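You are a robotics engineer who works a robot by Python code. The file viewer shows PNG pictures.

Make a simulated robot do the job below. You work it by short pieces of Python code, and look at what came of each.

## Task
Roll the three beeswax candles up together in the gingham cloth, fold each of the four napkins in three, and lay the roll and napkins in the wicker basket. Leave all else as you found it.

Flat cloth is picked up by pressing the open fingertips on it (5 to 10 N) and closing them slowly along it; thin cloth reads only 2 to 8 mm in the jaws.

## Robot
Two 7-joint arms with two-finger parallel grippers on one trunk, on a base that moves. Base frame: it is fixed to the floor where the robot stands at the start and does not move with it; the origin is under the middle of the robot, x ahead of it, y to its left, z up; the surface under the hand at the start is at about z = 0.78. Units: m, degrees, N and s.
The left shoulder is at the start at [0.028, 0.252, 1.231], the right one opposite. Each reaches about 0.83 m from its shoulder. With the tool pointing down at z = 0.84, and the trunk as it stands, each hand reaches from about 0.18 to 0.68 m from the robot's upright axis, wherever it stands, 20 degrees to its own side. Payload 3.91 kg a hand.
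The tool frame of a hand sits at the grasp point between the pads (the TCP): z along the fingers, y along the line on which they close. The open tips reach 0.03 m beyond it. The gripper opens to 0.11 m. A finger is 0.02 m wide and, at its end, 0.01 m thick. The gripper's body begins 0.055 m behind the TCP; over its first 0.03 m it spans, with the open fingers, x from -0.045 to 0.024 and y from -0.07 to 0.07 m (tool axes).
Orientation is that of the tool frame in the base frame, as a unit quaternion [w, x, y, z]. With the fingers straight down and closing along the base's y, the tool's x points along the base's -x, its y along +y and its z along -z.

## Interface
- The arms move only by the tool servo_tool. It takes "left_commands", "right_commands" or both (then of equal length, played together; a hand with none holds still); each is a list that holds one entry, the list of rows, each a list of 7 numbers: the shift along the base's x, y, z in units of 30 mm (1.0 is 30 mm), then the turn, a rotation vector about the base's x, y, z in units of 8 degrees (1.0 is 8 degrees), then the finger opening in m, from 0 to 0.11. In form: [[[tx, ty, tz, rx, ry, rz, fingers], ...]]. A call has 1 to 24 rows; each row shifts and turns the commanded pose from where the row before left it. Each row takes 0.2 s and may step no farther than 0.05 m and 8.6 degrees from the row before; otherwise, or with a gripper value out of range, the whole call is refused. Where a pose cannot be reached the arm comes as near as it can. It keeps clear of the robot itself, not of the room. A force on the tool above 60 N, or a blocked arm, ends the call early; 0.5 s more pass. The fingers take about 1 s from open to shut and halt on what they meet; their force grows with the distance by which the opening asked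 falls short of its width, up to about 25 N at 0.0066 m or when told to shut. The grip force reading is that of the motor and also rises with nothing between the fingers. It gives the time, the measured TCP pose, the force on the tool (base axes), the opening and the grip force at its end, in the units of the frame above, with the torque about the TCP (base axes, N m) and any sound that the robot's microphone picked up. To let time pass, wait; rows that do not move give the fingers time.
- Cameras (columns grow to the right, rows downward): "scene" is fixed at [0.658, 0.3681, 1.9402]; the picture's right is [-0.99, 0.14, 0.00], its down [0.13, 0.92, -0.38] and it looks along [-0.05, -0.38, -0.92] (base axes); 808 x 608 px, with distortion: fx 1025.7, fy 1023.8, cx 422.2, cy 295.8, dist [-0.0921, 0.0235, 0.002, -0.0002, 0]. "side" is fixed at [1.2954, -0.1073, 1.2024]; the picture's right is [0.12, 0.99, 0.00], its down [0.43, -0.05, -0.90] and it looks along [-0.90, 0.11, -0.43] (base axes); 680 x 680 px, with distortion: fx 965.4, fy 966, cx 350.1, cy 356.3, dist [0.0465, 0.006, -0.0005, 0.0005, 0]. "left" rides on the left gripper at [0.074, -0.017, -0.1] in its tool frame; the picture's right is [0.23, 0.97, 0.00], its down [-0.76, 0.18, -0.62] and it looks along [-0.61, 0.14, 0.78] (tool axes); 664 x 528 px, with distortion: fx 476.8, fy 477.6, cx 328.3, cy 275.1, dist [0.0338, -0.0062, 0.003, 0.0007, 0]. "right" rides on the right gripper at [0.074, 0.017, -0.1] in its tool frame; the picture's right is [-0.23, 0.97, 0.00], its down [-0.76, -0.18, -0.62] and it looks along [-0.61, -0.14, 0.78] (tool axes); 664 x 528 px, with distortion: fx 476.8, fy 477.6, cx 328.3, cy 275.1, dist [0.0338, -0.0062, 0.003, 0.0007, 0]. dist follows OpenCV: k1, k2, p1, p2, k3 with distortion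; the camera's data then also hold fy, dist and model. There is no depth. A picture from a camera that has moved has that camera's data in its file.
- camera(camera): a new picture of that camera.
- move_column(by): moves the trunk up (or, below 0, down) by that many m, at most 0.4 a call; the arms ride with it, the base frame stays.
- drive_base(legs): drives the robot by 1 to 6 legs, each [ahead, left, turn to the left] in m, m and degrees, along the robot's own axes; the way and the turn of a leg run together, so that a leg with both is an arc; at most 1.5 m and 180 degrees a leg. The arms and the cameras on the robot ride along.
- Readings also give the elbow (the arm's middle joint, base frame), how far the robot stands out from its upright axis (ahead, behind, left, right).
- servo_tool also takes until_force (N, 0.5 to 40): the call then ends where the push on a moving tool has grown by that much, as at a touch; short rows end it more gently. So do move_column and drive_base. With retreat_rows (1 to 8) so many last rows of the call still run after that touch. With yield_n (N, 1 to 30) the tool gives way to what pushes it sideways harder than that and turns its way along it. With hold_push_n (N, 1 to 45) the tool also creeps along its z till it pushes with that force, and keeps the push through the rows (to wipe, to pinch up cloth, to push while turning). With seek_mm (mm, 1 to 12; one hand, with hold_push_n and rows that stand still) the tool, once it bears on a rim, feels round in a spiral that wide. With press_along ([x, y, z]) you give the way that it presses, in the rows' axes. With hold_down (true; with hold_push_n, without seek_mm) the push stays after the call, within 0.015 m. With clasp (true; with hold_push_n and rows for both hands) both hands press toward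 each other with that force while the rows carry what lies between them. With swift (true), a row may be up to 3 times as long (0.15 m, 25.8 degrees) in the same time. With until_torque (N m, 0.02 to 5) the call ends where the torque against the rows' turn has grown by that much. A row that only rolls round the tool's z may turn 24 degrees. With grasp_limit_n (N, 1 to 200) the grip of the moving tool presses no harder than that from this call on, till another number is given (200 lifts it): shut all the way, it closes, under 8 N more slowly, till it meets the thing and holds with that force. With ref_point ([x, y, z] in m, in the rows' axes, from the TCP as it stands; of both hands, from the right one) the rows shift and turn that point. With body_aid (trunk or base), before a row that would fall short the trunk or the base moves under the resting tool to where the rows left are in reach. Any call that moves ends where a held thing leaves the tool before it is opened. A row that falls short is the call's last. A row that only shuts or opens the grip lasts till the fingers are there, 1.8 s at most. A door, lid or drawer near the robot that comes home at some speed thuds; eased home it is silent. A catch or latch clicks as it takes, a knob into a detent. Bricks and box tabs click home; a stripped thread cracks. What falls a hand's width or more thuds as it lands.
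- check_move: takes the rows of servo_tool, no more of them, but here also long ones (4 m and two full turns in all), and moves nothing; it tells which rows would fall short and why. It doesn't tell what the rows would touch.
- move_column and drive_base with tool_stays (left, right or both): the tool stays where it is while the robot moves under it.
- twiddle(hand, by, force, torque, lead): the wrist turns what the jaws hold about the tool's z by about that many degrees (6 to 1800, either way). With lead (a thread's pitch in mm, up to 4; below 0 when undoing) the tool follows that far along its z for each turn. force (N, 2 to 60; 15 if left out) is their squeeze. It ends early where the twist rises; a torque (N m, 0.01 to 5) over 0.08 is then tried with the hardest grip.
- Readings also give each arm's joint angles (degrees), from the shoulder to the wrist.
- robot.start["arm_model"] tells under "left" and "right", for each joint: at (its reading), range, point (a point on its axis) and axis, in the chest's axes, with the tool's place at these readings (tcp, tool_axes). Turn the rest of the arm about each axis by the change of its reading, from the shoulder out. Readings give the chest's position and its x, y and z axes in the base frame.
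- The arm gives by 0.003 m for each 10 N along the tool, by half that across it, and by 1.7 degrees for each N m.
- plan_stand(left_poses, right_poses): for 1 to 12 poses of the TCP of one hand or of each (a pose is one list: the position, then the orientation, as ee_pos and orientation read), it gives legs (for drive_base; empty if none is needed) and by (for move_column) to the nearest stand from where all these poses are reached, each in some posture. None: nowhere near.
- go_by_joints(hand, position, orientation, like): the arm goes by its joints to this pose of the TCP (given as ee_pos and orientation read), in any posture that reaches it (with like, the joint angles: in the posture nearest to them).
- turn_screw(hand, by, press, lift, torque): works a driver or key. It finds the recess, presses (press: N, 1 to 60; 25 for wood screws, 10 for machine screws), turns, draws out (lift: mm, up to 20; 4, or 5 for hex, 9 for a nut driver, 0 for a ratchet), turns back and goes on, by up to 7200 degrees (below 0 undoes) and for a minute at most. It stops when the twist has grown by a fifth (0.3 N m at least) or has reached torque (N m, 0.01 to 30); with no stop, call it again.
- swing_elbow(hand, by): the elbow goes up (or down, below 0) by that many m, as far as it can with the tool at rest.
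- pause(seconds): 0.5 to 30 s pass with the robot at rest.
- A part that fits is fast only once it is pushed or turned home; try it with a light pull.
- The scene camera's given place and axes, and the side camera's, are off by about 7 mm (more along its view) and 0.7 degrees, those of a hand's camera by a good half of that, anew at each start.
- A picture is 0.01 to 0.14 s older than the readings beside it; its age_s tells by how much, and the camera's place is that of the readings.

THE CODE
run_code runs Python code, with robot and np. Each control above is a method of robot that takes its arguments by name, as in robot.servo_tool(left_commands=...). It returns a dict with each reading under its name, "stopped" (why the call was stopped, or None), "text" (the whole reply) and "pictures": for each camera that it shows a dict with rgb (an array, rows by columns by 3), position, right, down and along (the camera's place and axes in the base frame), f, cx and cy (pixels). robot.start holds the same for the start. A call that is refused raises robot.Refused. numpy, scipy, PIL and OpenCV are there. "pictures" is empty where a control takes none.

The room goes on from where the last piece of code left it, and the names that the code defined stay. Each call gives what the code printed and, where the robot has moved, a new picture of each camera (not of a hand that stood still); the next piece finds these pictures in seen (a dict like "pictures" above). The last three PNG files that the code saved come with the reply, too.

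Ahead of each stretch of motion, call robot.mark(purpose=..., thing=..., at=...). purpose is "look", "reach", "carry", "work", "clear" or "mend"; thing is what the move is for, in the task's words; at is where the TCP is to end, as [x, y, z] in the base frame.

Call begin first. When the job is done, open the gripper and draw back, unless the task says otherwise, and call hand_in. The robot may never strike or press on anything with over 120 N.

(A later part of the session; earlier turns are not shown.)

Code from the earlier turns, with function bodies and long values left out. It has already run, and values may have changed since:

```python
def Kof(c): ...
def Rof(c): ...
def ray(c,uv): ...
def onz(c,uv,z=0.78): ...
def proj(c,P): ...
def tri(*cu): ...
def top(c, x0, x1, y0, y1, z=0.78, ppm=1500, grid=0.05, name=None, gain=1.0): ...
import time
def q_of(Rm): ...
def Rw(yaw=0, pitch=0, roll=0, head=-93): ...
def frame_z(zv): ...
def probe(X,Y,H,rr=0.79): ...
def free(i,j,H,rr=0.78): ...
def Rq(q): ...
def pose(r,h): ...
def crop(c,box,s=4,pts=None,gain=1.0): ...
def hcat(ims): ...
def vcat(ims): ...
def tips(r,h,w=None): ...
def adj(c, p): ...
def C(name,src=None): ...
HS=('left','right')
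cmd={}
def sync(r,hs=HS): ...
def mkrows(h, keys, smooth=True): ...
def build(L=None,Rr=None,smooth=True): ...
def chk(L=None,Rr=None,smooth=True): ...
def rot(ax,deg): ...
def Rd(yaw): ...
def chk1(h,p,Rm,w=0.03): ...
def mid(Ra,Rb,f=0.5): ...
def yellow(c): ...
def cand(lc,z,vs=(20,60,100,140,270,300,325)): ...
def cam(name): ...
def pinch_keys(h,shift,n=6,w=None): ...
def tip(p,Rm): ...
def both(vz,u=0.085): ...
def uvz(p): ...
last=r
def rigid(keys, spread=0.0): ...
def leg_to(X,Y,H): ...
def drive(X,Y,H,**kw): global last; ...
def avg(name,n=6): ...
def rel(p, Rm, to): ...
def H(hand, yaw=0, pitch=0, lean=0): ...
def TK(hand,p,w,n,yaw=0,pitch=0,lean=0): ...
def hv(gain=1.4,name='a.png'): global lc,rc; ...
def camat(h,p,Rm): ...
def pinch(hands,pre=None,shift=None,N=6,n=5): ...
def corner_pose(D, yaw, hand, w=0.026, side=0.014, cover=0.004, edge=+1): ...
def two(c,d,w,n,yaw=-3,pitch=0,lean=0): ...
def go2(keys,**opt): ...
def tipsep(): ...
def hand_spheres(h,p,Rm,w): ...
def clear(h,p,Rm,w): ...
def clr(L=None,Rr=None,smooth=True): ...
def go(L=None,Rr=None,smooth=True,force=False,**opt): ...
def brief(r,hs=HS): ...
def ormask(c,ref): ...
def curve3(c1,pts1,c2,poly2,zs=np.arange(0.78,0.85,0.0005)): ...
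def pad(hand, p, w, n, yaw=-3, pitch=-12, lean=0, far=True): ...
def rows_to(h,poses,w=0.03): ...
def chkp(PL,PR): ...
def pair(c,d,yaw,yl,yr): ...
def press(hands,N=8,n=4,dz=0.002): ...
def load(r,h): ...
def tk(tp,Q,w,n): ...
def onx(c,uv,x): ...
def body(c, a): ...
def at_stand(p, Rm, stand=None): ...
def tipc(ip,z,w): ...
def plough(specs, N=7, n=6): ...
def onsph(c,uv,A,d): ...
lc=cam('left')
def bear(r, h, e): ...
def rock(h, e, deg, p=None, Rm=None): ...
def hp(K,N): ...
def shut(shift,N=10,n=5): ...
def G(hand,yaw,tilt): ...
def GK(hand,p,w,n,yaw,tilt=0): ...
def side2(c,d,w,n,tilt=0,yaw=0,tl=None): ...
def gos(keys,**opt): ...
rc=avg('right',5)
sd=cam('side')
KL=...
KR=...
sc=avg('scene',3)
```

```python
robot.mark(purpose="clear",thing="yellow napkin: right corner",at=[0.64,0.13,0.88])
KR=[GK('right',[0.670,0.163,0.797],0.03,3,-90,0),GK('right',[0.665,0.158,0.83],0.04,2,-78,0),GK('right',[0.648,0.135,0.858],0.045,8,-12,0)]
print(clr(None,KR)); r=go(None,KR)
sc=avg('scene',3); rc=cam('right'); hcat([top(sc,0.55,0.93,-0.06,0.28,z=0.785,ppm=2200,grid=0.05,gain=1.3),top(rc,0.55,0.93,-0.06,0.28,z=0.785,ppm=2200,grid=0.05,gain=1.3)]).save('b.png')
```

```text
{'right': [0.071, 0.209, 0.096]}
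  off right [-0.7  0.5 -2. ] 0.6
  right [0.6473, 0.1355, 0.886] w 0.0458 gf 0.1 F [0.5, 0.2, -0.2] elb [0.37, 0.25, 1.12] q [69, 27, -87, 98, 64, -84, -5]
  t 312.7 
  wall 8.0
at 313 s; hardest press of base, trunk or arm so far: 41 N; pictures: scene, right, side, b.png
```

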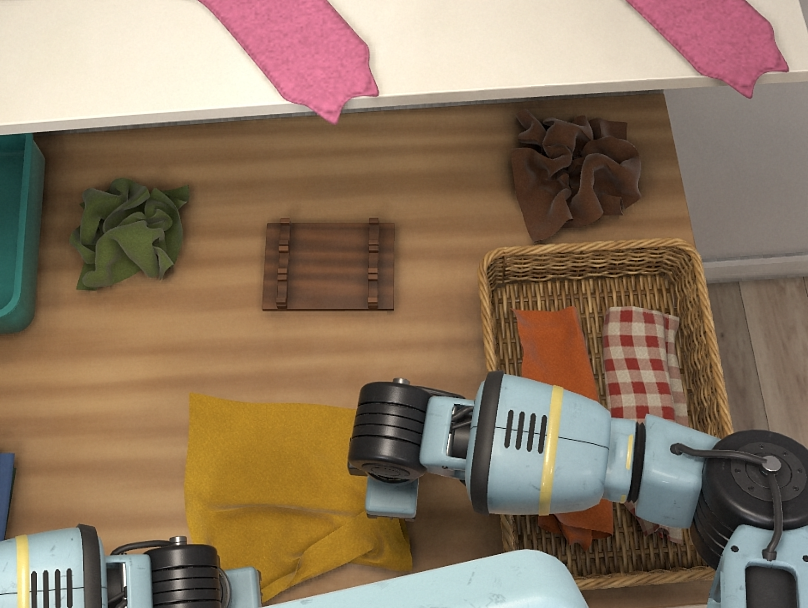

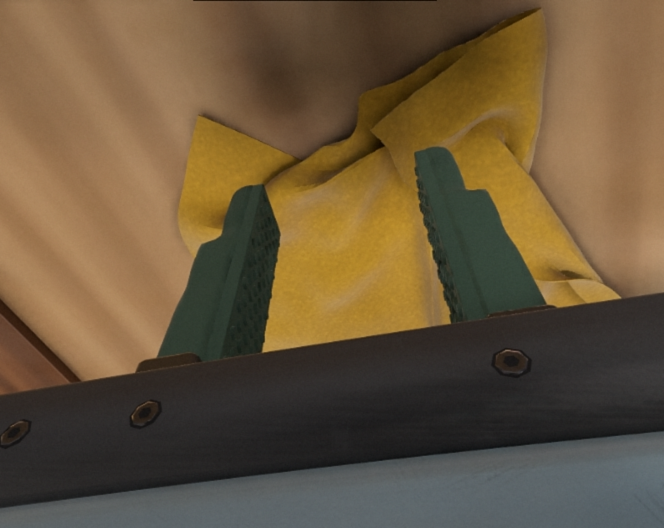

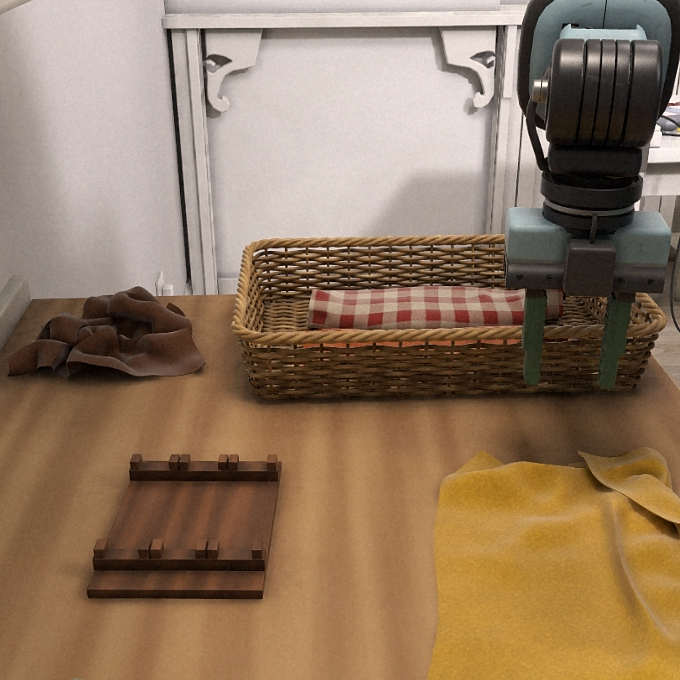

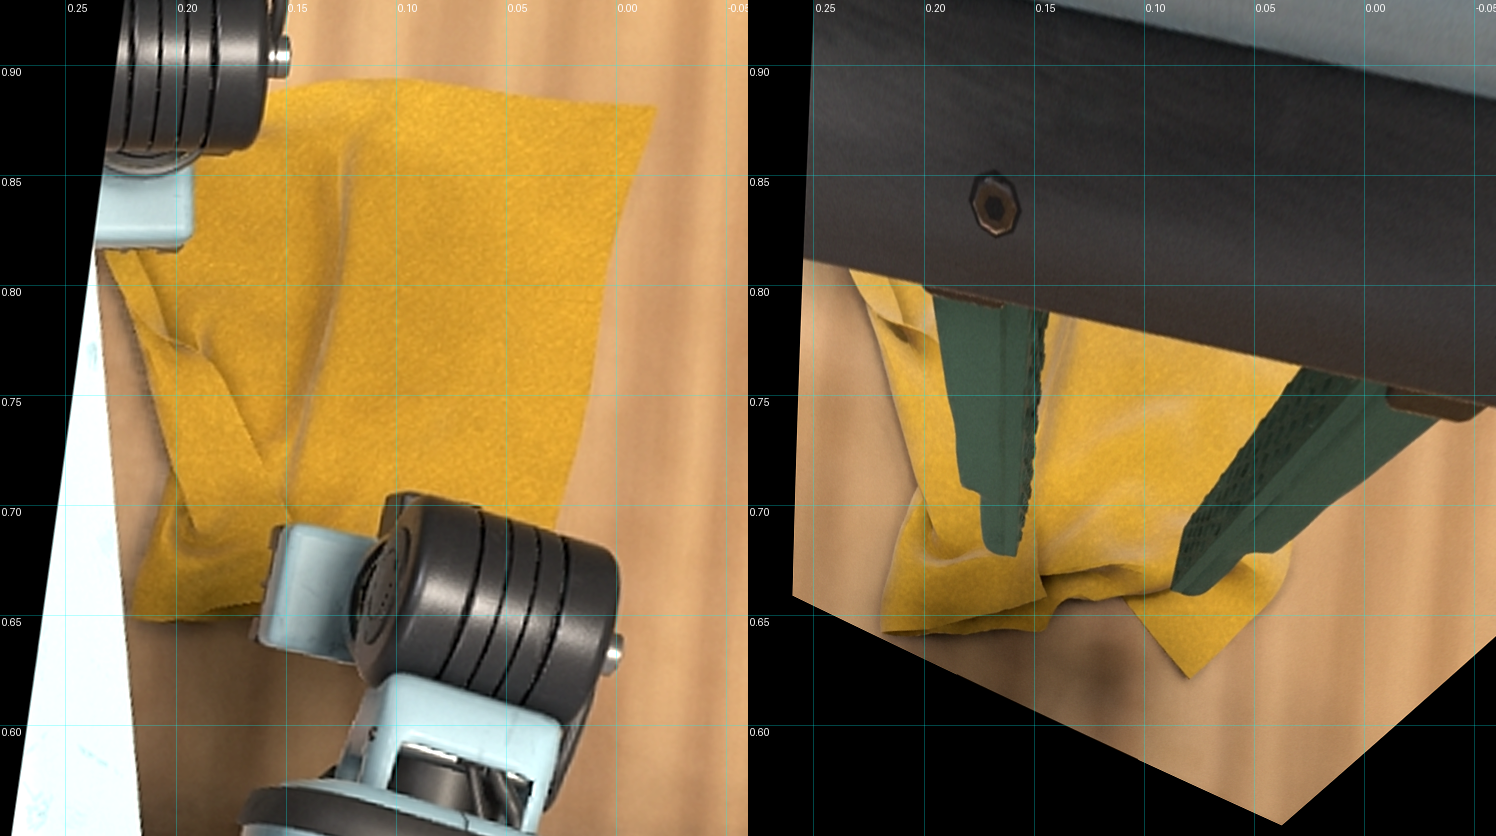

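```python
sd=avg('side',6); rc=avg('right',4)
crop(sd,(550,425,680,545),8,None,1.5).save('a.png'); crop(rc,(270,0,560,220),4,None,1.7).save('c.png')
print('D',tri((sd,(578,451.5)),(rc,(371,131))))
print('nose',tri((sd,(645,447)),(rc,(541,9))))
```

```text
D (array([0.65485504, 0.1489646 , 0.80020523]), [0.0034, 0.0034])
nose (array([0.64065357, 0.2162933 , 0.79133203]), [0.0013, 0.0013])
at 313 s; hardest press of base, trunk or arm so far: 41 N; pictures: a.png, c.png
```

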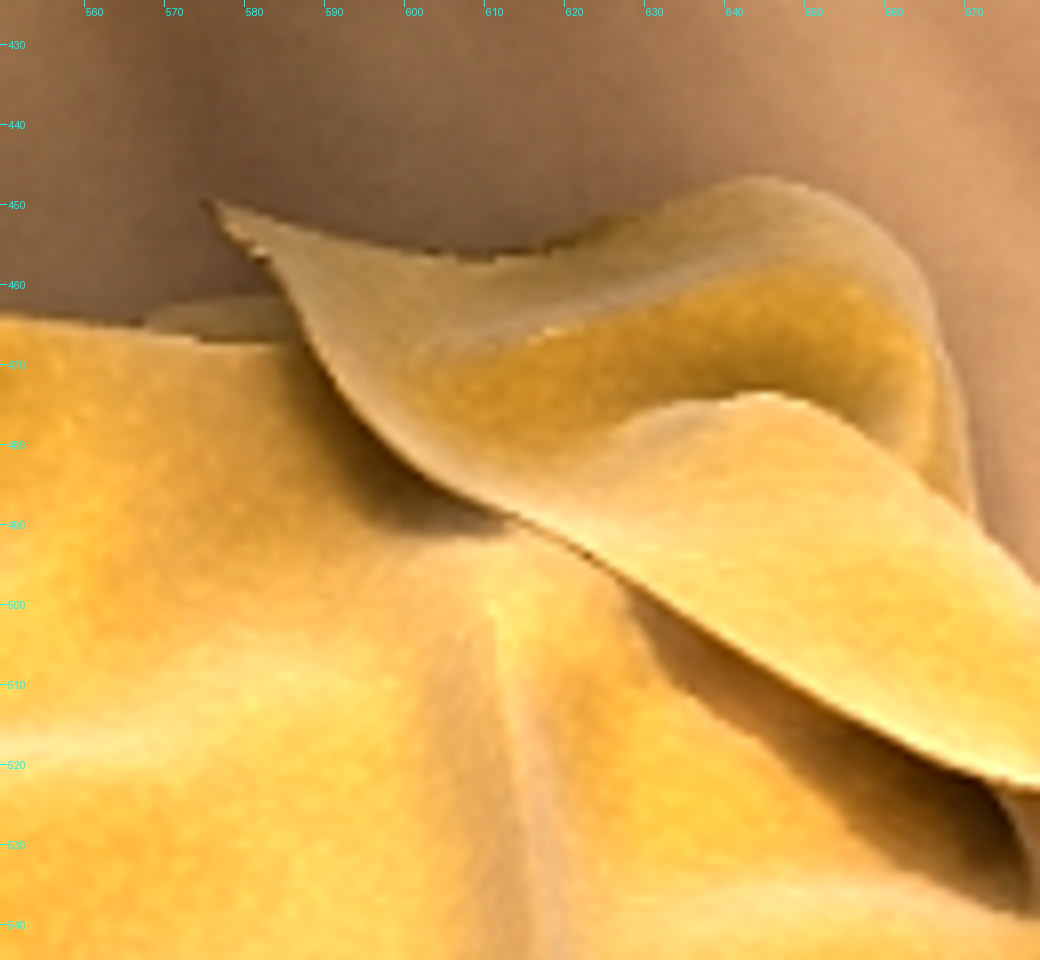

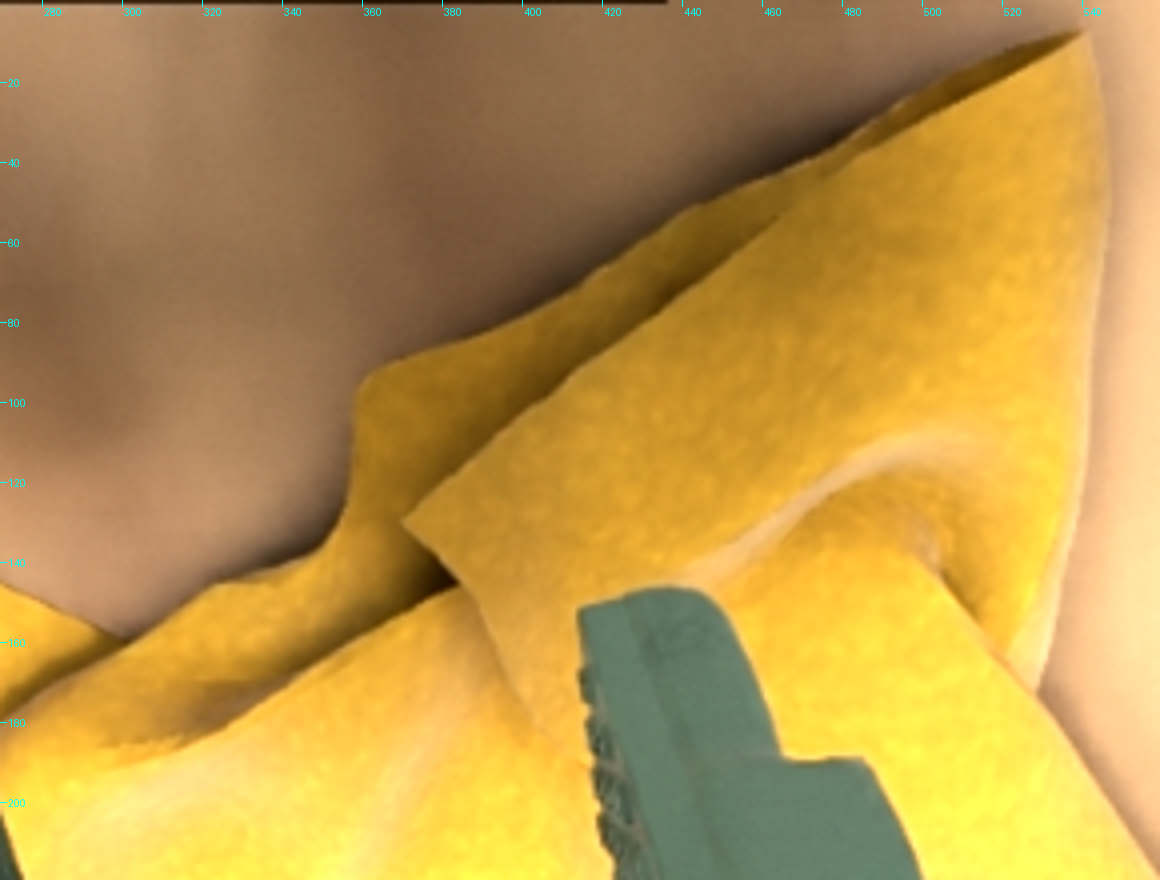

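```python
robot.mark(purpose="mend",thing="yellow napkin: take both near corners anew",at=[0.76,0.19,0.83])
KL=[GK('left',[0.862,0.236,0.787],0.022,2,90,0),GK('left',[0.866,0.235,0.815],0.03,2,80,0),GK('left',[0.866,0.228,0.835],0.028,10,0,0)]
KR=[pad('right',[0.660,0.112,0.825],0.03,8,yaw=6,pitch=-38),pad('right',[0.663,0.125,0.802],0.03,3,yaw=8,pitch=-45),pad('right',[0.663,0.133,0.7945],0.03,3,yaw=8,pitch=-45)]
print(clr(KL,KR)); r=go(KL,KR)
lc=cam('left'); rc=cam('right'); sd=avg('side',3)
hcat([crop(lc,(180,20,480,300),2.3,None,1.4),crop(rc,(200,20,500,300),2.3,None,1.5)]).save('a.png')
top(lc,0.78,0.92,0.17,0.29,z=0.784,ppm=5000,grid=0.02,gain=1.3,name='b.png'); crop(sd,(500,380,680,545),5,None,1.5).save('c.png')
```

```text
{'left': [0.248, 0.316, 0.089], 'right': [0.053, 0.134, 0.046]}
Traceback (most recent call last):
  File "code137", line 4, in <module>
    print(clr(KL,KR)); r=go(KL,KR)
                         ~~^^^^^^^
  File "code69", line 31, in go
    if 'fall short' in t and not force: raise RuntimeError(t)
                                        ^^^^^^^^^^^^^^^^^^^^^
RuntimeError: right hand would fall short: row 11 (row 11: the arm is stretched; short by 0.007 m and 2.0 degrees; the last pose is in reach with the trunk moved by -0.05 m; with body_aid the robot looks for a place from which the rows are in reach)
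at 313 s; hardest press of base, trunk or arm so far: 41 N; pictures: scene, side
```

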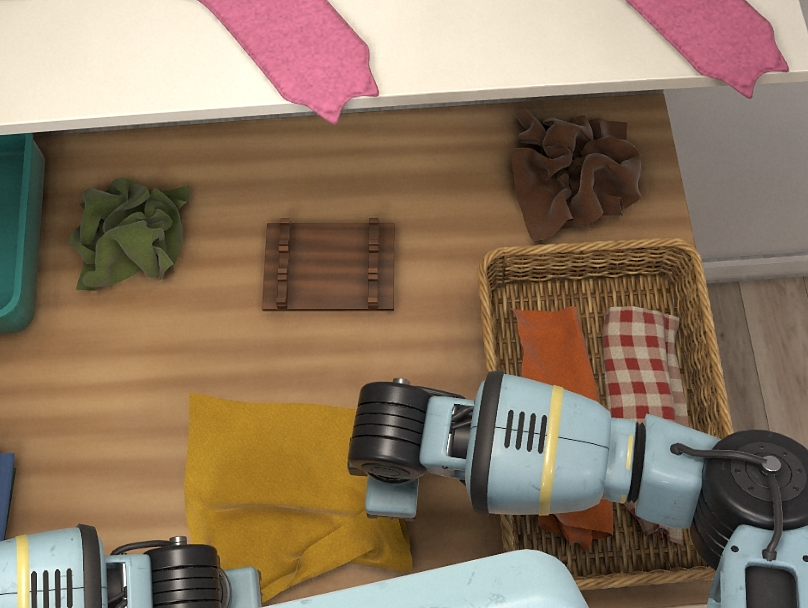

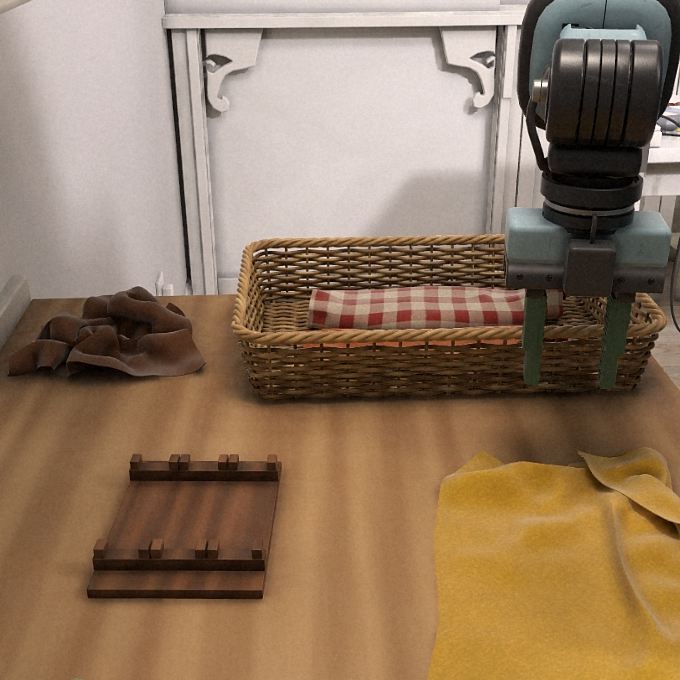

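```python
KR=[pad('right',[0.660,0.116,0.825],0.03,8,yaw=5,pitch=-32),pad('right',[0.663,0.127,0.802],0.03,3,yaw=6,pitch=-38),pad('right',[0.663,0.134,0.7945],0.03,3,yaw=6,pitch=-38)]
print(clr(KL,KR)); r=go(KL,KR)
lc=cam('left'); rc=cam('right'); sd=avg('side',3)
hcat([crop(lc,(180,20,480,300),2.3,None,1.4),crop(rc,(200,20,500,300),2.3,None,1.5)]).save('a.png')
top(lc,0.78,0.92,0.17,0.29,z=0.784,ppm=5000,grid=0.02,gain=1.3,name='b.png'); crop(sd,(500,380,680,545),5,None,1.5).save('c.png')
```

```text
{'left': [0.248, 0.316, 0.089], 'right': [0.055, 0.142, 0.057]}
  off left [0.9 1.7 4.4] 0.5
  left [0.8669, 0.2297, 0.8694] w 0.0271 gf 0.0 F [-0.7, -0.4, -0.1] elb [1.13, 0.24, 1.23] q [94, 28, -126, 116, 68, -58, 4]
  right [0.6631, 0.1272, 0.8256] w 0.0297 gf 0.0 F [0.1, -0.4, -0.8] elb [0.51, 0.24, 1.1] q [66, 2, -85, 40, 88, -100, -56]
  t 315.9 
  wall 4.8
at 316 s; hardest press of base, trunk or arm so far: 41 N; pictures: scene, right, left, side, a.png, b.png, c.png
```

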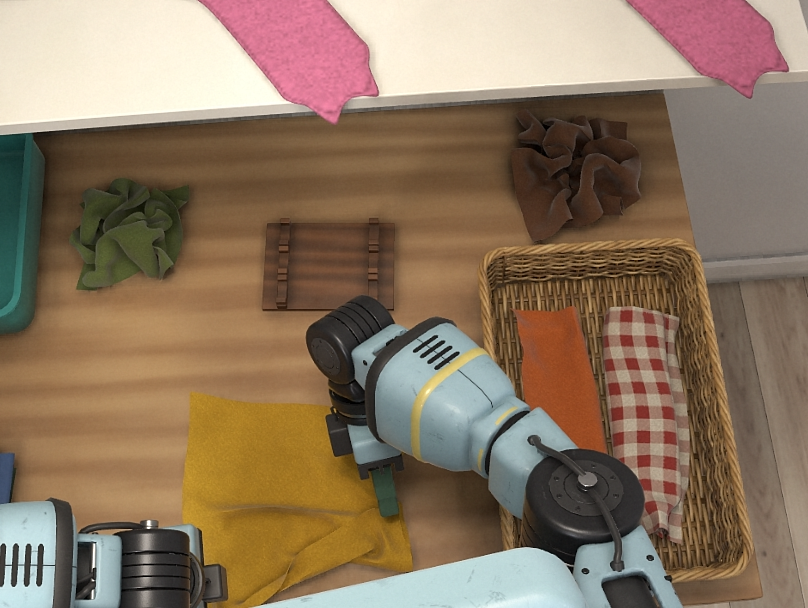

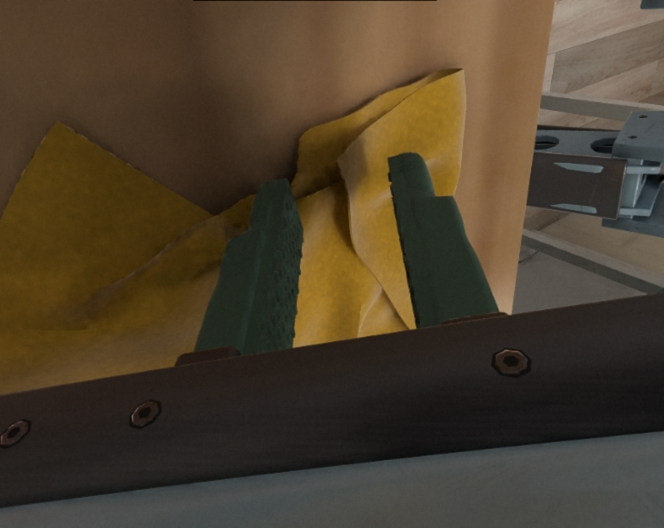

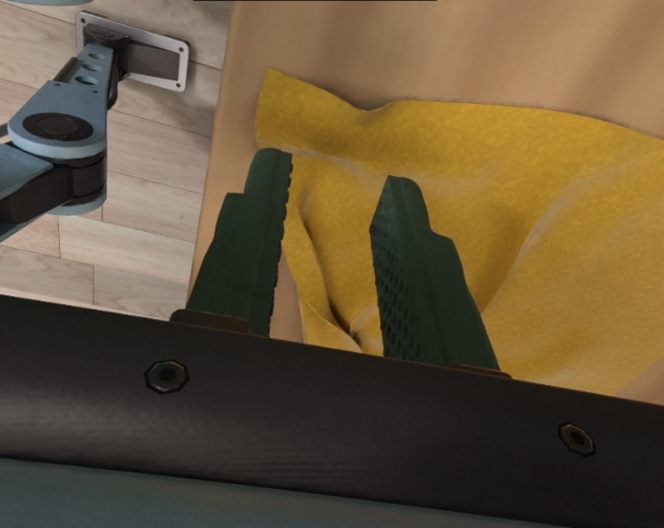

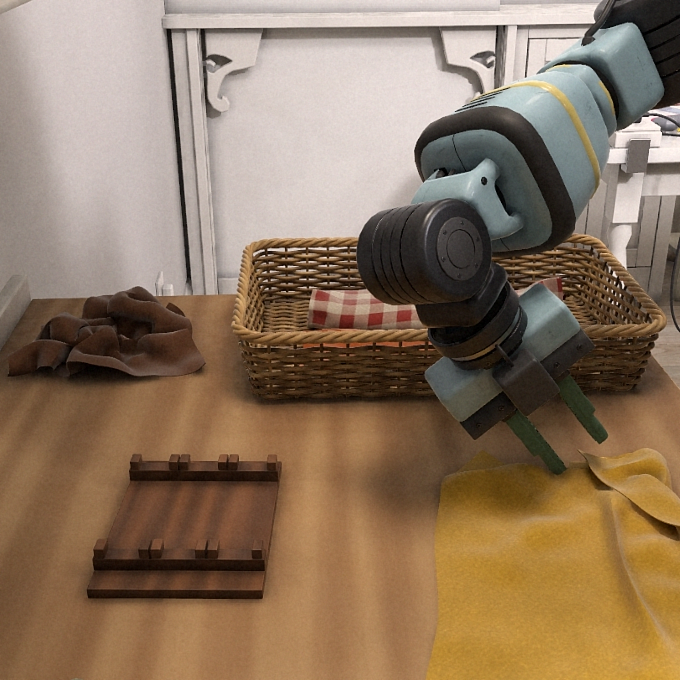

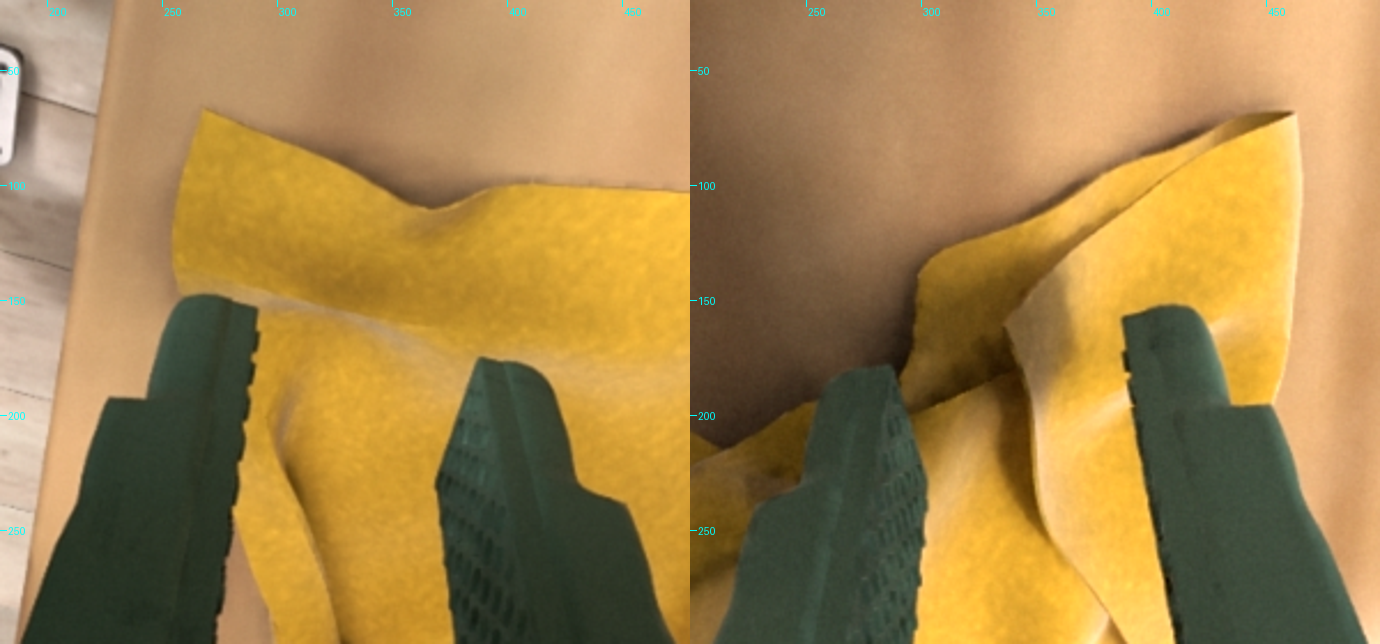

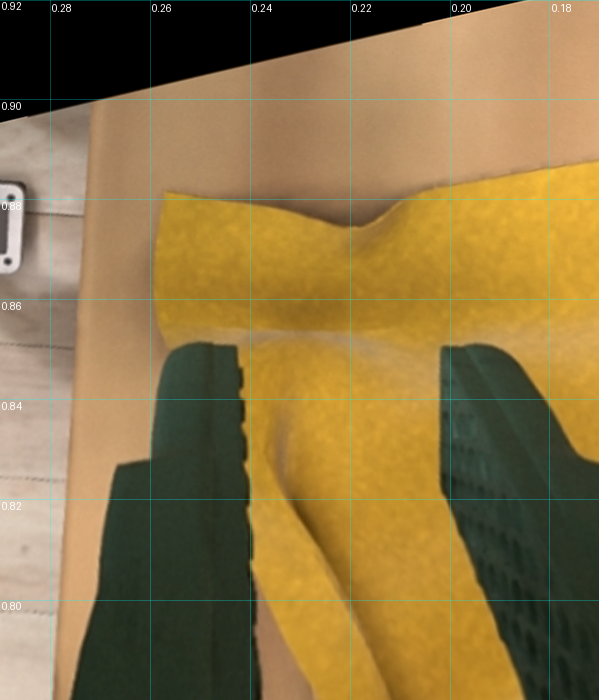

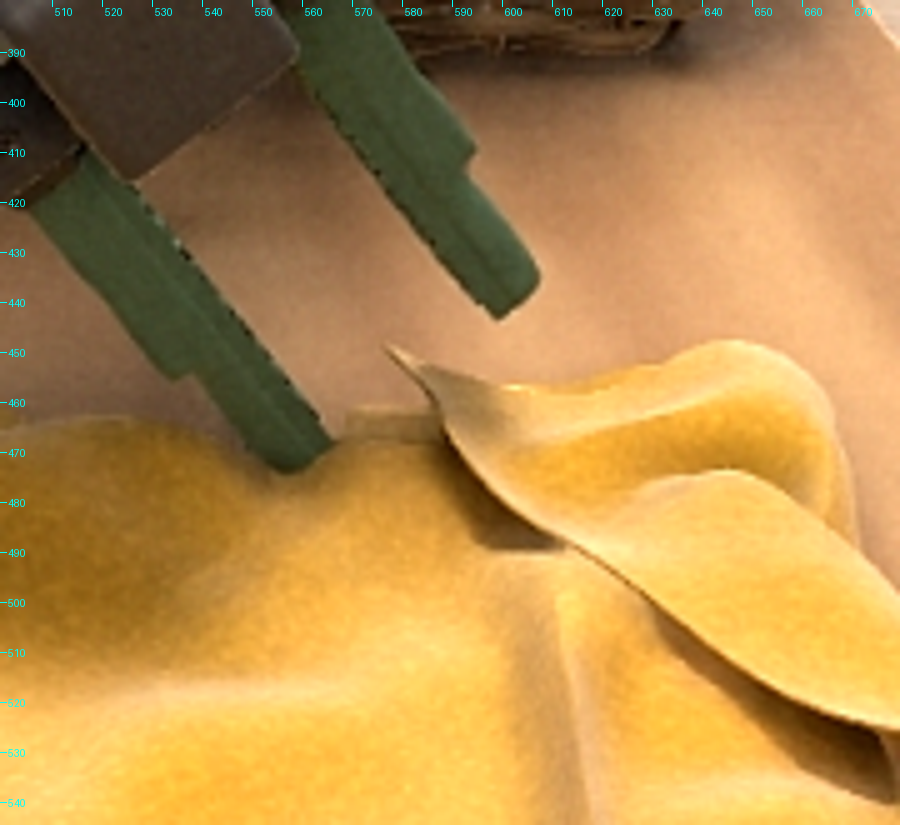

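```python
sync(last); cmd['left'][2]=0.028; cmd['right'][2]=0.03
pr,Rr_,_=cmd['right']
KL=[TK('left',[0.867,0.239,0.80],0.028,3,0,0),TK('left',[0.867,0.2395,0.785],0.028,2,0,0)]
KR=[(pr+[0.001,0.028,0.0005],None,0.03,5)]
r=go(KL,KR); T0={h:np.array(r[h+'_wrist_torque']) for h in HS}; print(T0)
lc=cam('left'); rc=cam('right'); sd=avg('side',3)
hcat([crop(lc,(180,20,480,300),2.3,None,1.4),crop(rc,(200,20,500,300),2.3,None,1.5)]).save('a.png'); crop(sd,(530,400,680,520),6,None,1.5).save('c.png')
```

```text
left [0.8674, 0.2393, 0.8148] w 0.0271 gf 0.1 F [-0.9, -0.5, 0.2] elb [1.12, 0.25, 1.18] q [85, 27, -125, 110, 62, -58, 4]
  right [0.6643, 0.1555, 0.8268] w 0.0298 gf 0.0 F [0.1, -0.3, -0.7] elb [0.47, 0.24, 1.09] q [65, 8, -87, 54, 90, -99, -48]
  t 317.3 
  wall 2.6
{'left': array([ 0.06, -0.12,  0.03]), 'right': array([0.08, 0.03, 0.01])}
at 317 s; hardest press of base, trunk or arm so far: 41 N; pictures: scene, right, left, side, a.png, c.png
```

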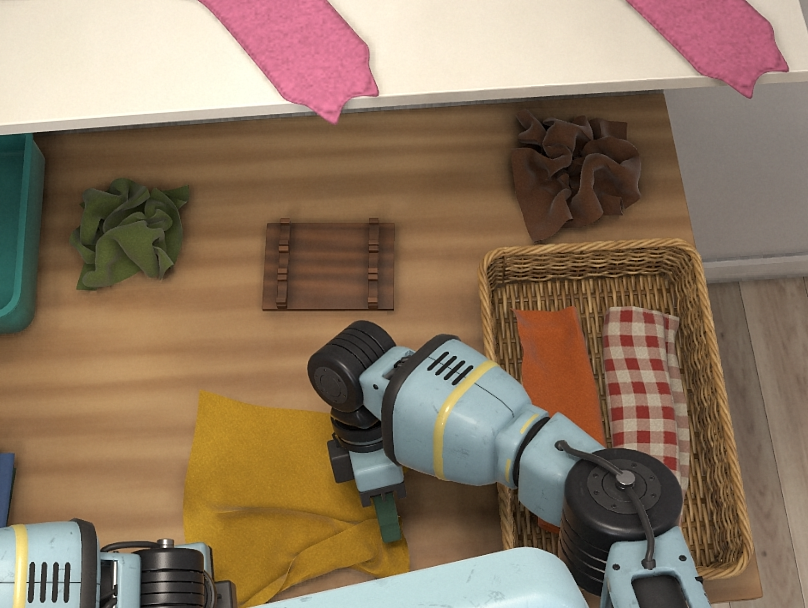

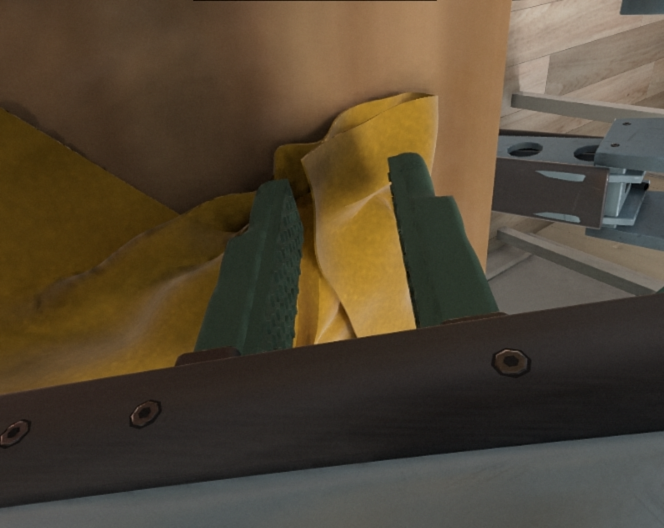

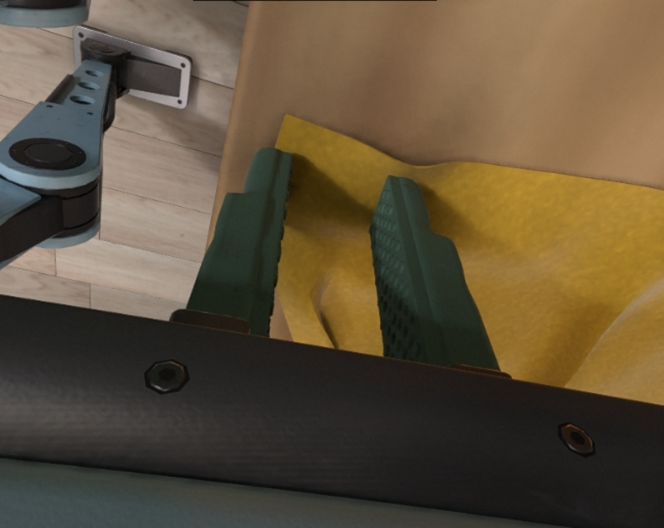

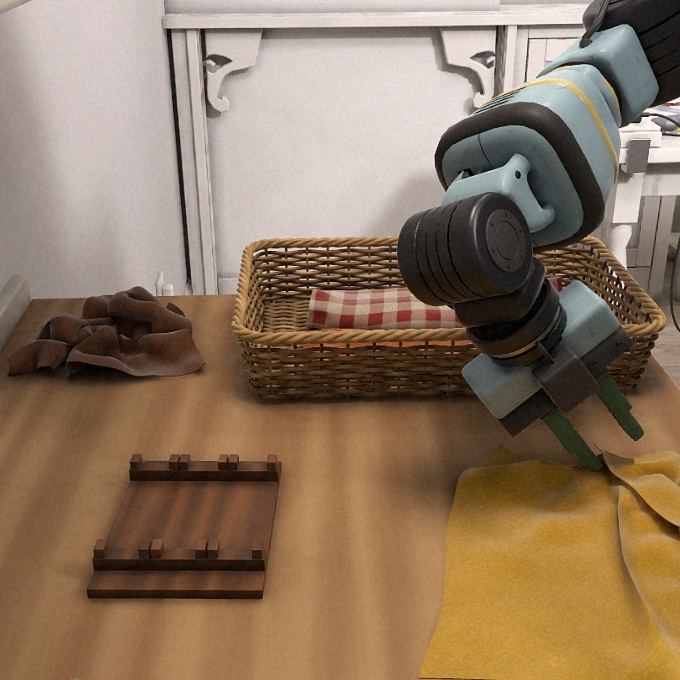

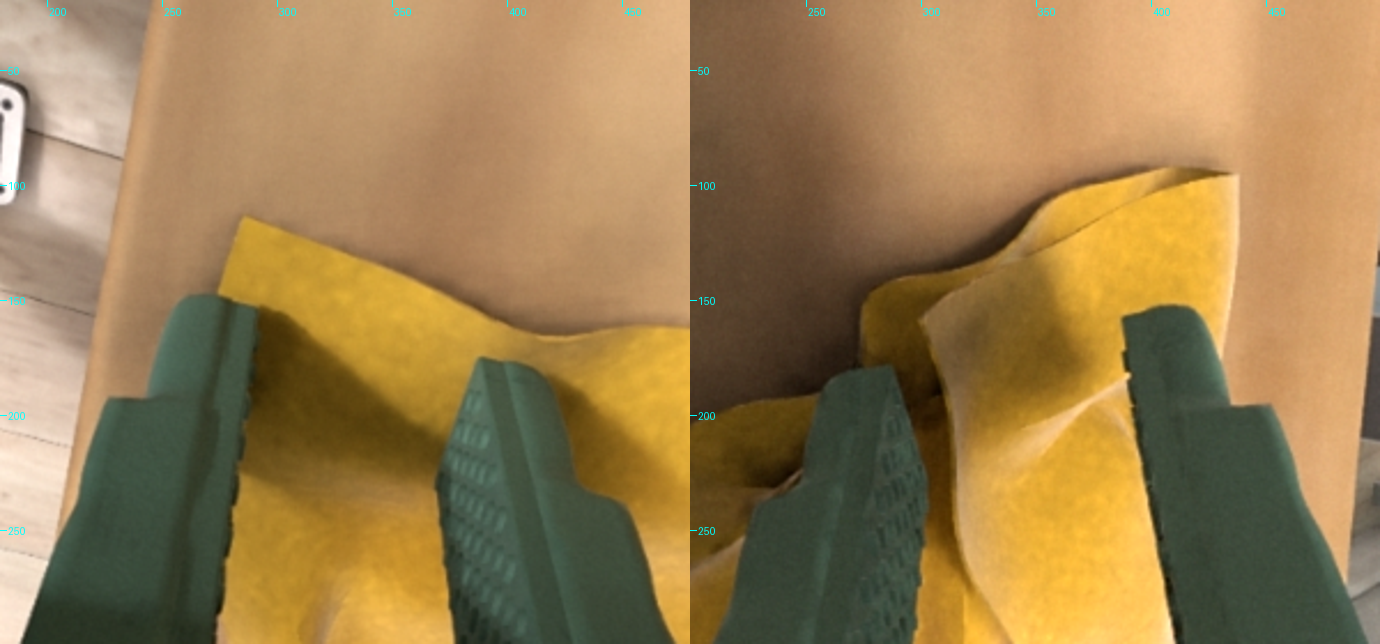

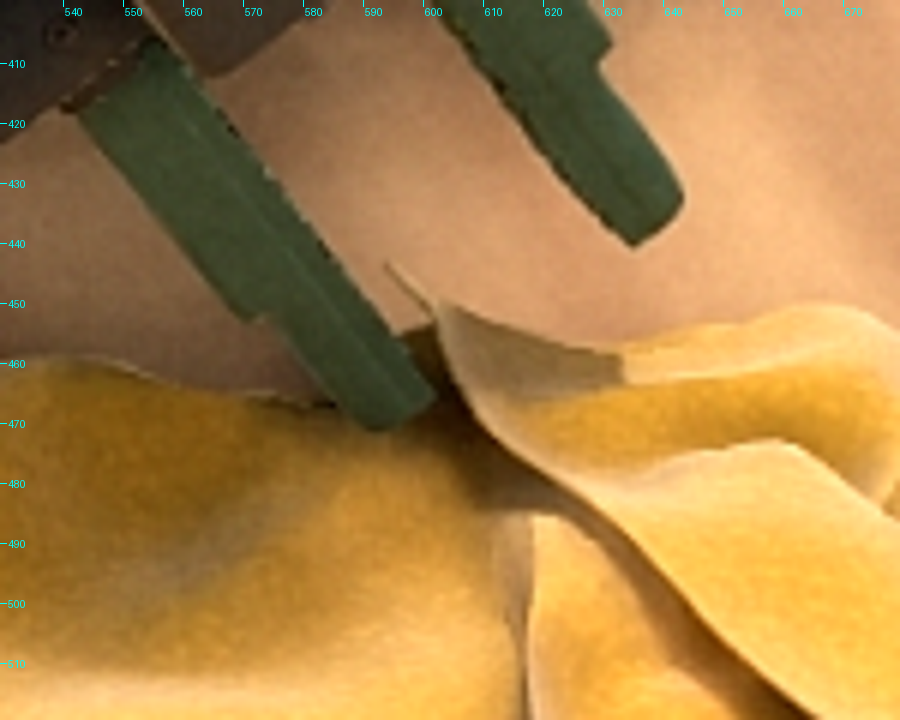

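```python
pr=cmd['right'][0]
r=go(None,[(pr+[-0.005,0.003,0.0005],None,0.03,1),(pr+[-0.006,0.015,0.0],None,0.03,2)])
rc=cam('right'); sd=avg('side',3)
hcat([crop(rc,(200,60,500,300),3,None,1.5),crop(sd,(550,400,680,520),6,None,1.5)]).save('c.png')
```

```text
right [0.6582, 0.171, 0.8259] w 0.0298 gf 0.0 F [0.0, -0.5, -0.6] elb [0.45, 0.25, 1.09] q [64, 11, -87, 60, 90, -98, -44]
  t 318.4 
  wall 2.1
at 318 s; hardest press of base, trunk or arm so far: 41 N; pictures: scene, right, side, c.png
```

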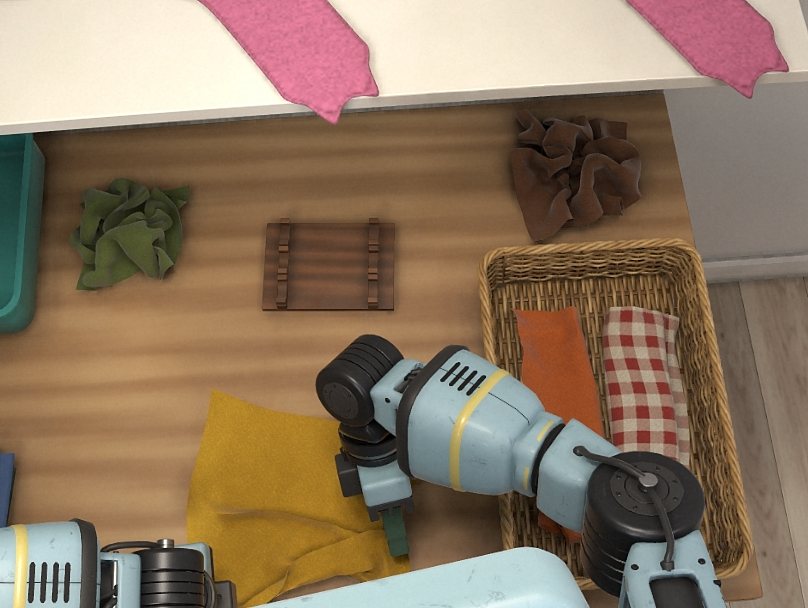

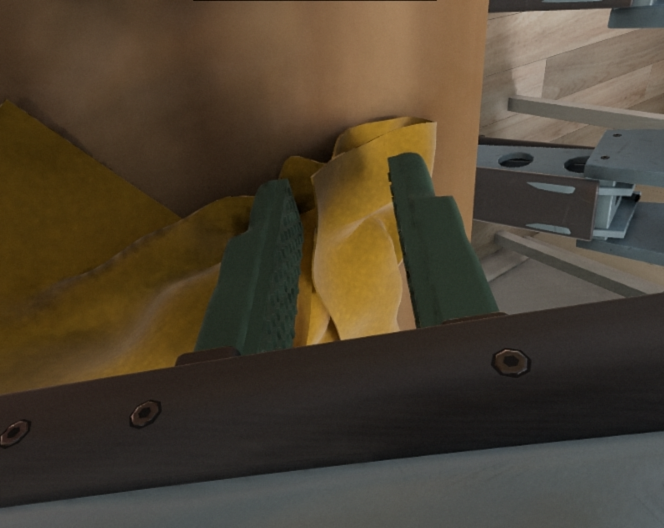

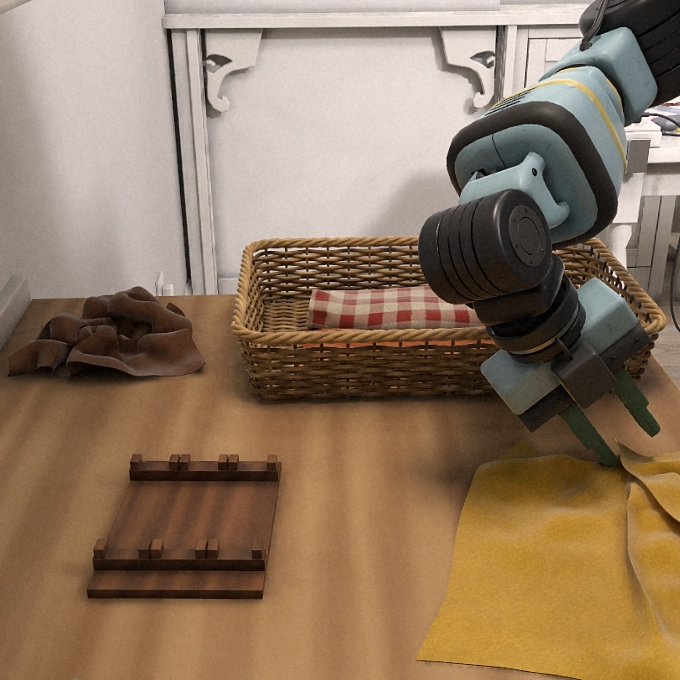

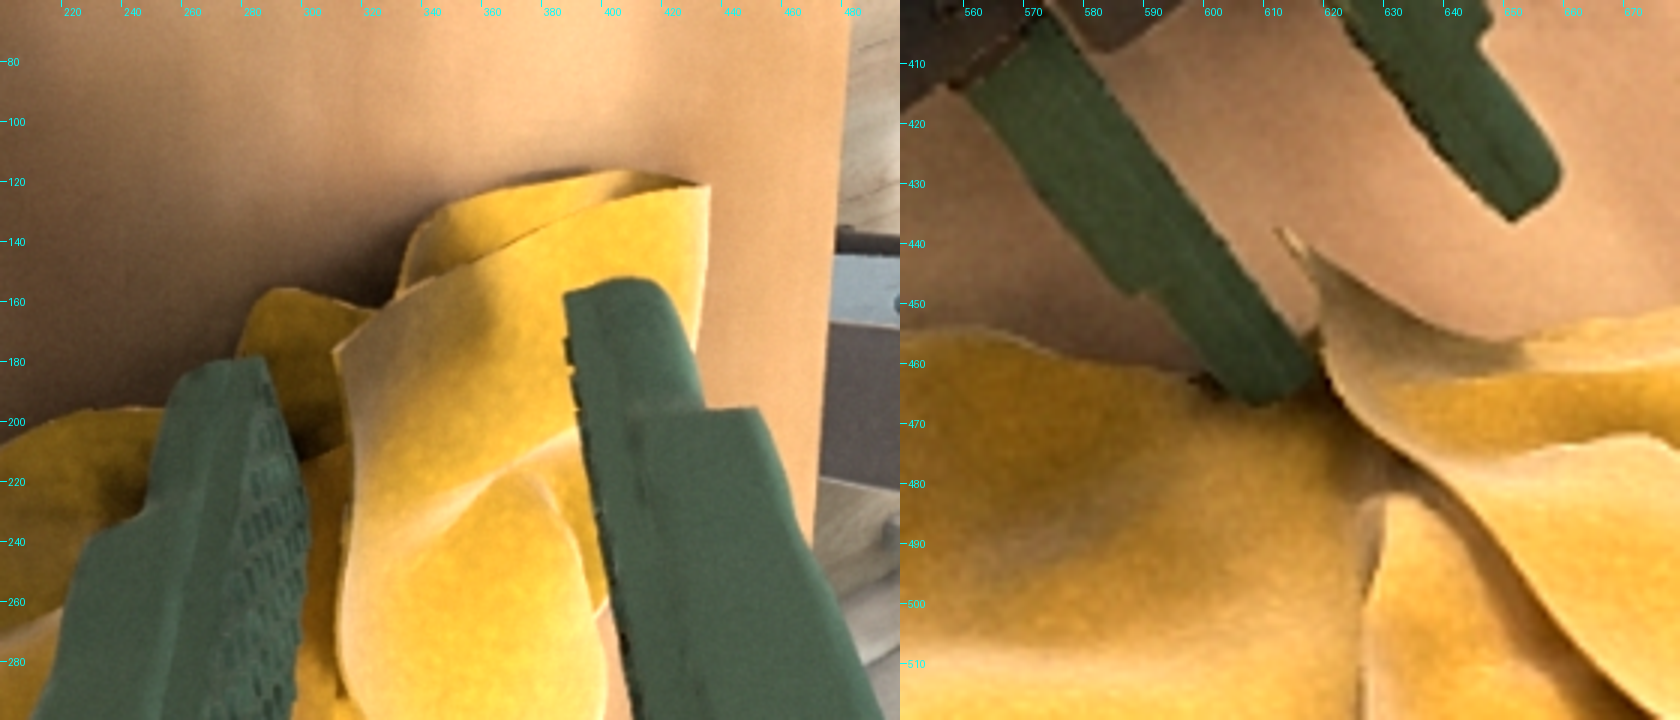

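```python
pr,Rr_,_=cmd['right']; ey=Rr_[:,1]*np.sign(Rr_[1,1]); ez=Rr_[:,2]
r=go(None,[(pr-ey*0.010+ez*0.003,None,0.008,3),(pr-ey*0.013+ez*0.0035,None,0.0,1),(None,None,0.0,2)],smooth=False)
rc=cam('right'); sd=avg('side',3)
hcat([crop(rc,(200,60,500,300),3,None,1.5),crop(sd,(550,400,680,520),6,None,1.5)]).save('c.png')
```

```text
right [0.659, 0.1623, 0.816] w 0.0016 gf 25.1 F [0.4, -0.2, -0.6] elb [0.47, 0.25, 1.08] q [64, 8, -87, 54, 89, -98, -48]
  t 319.7 
  wall 3.1
at 320 s; hardest press of base, trunk or arm so far: 41 N; pictures: scene, right, side, c.png
```

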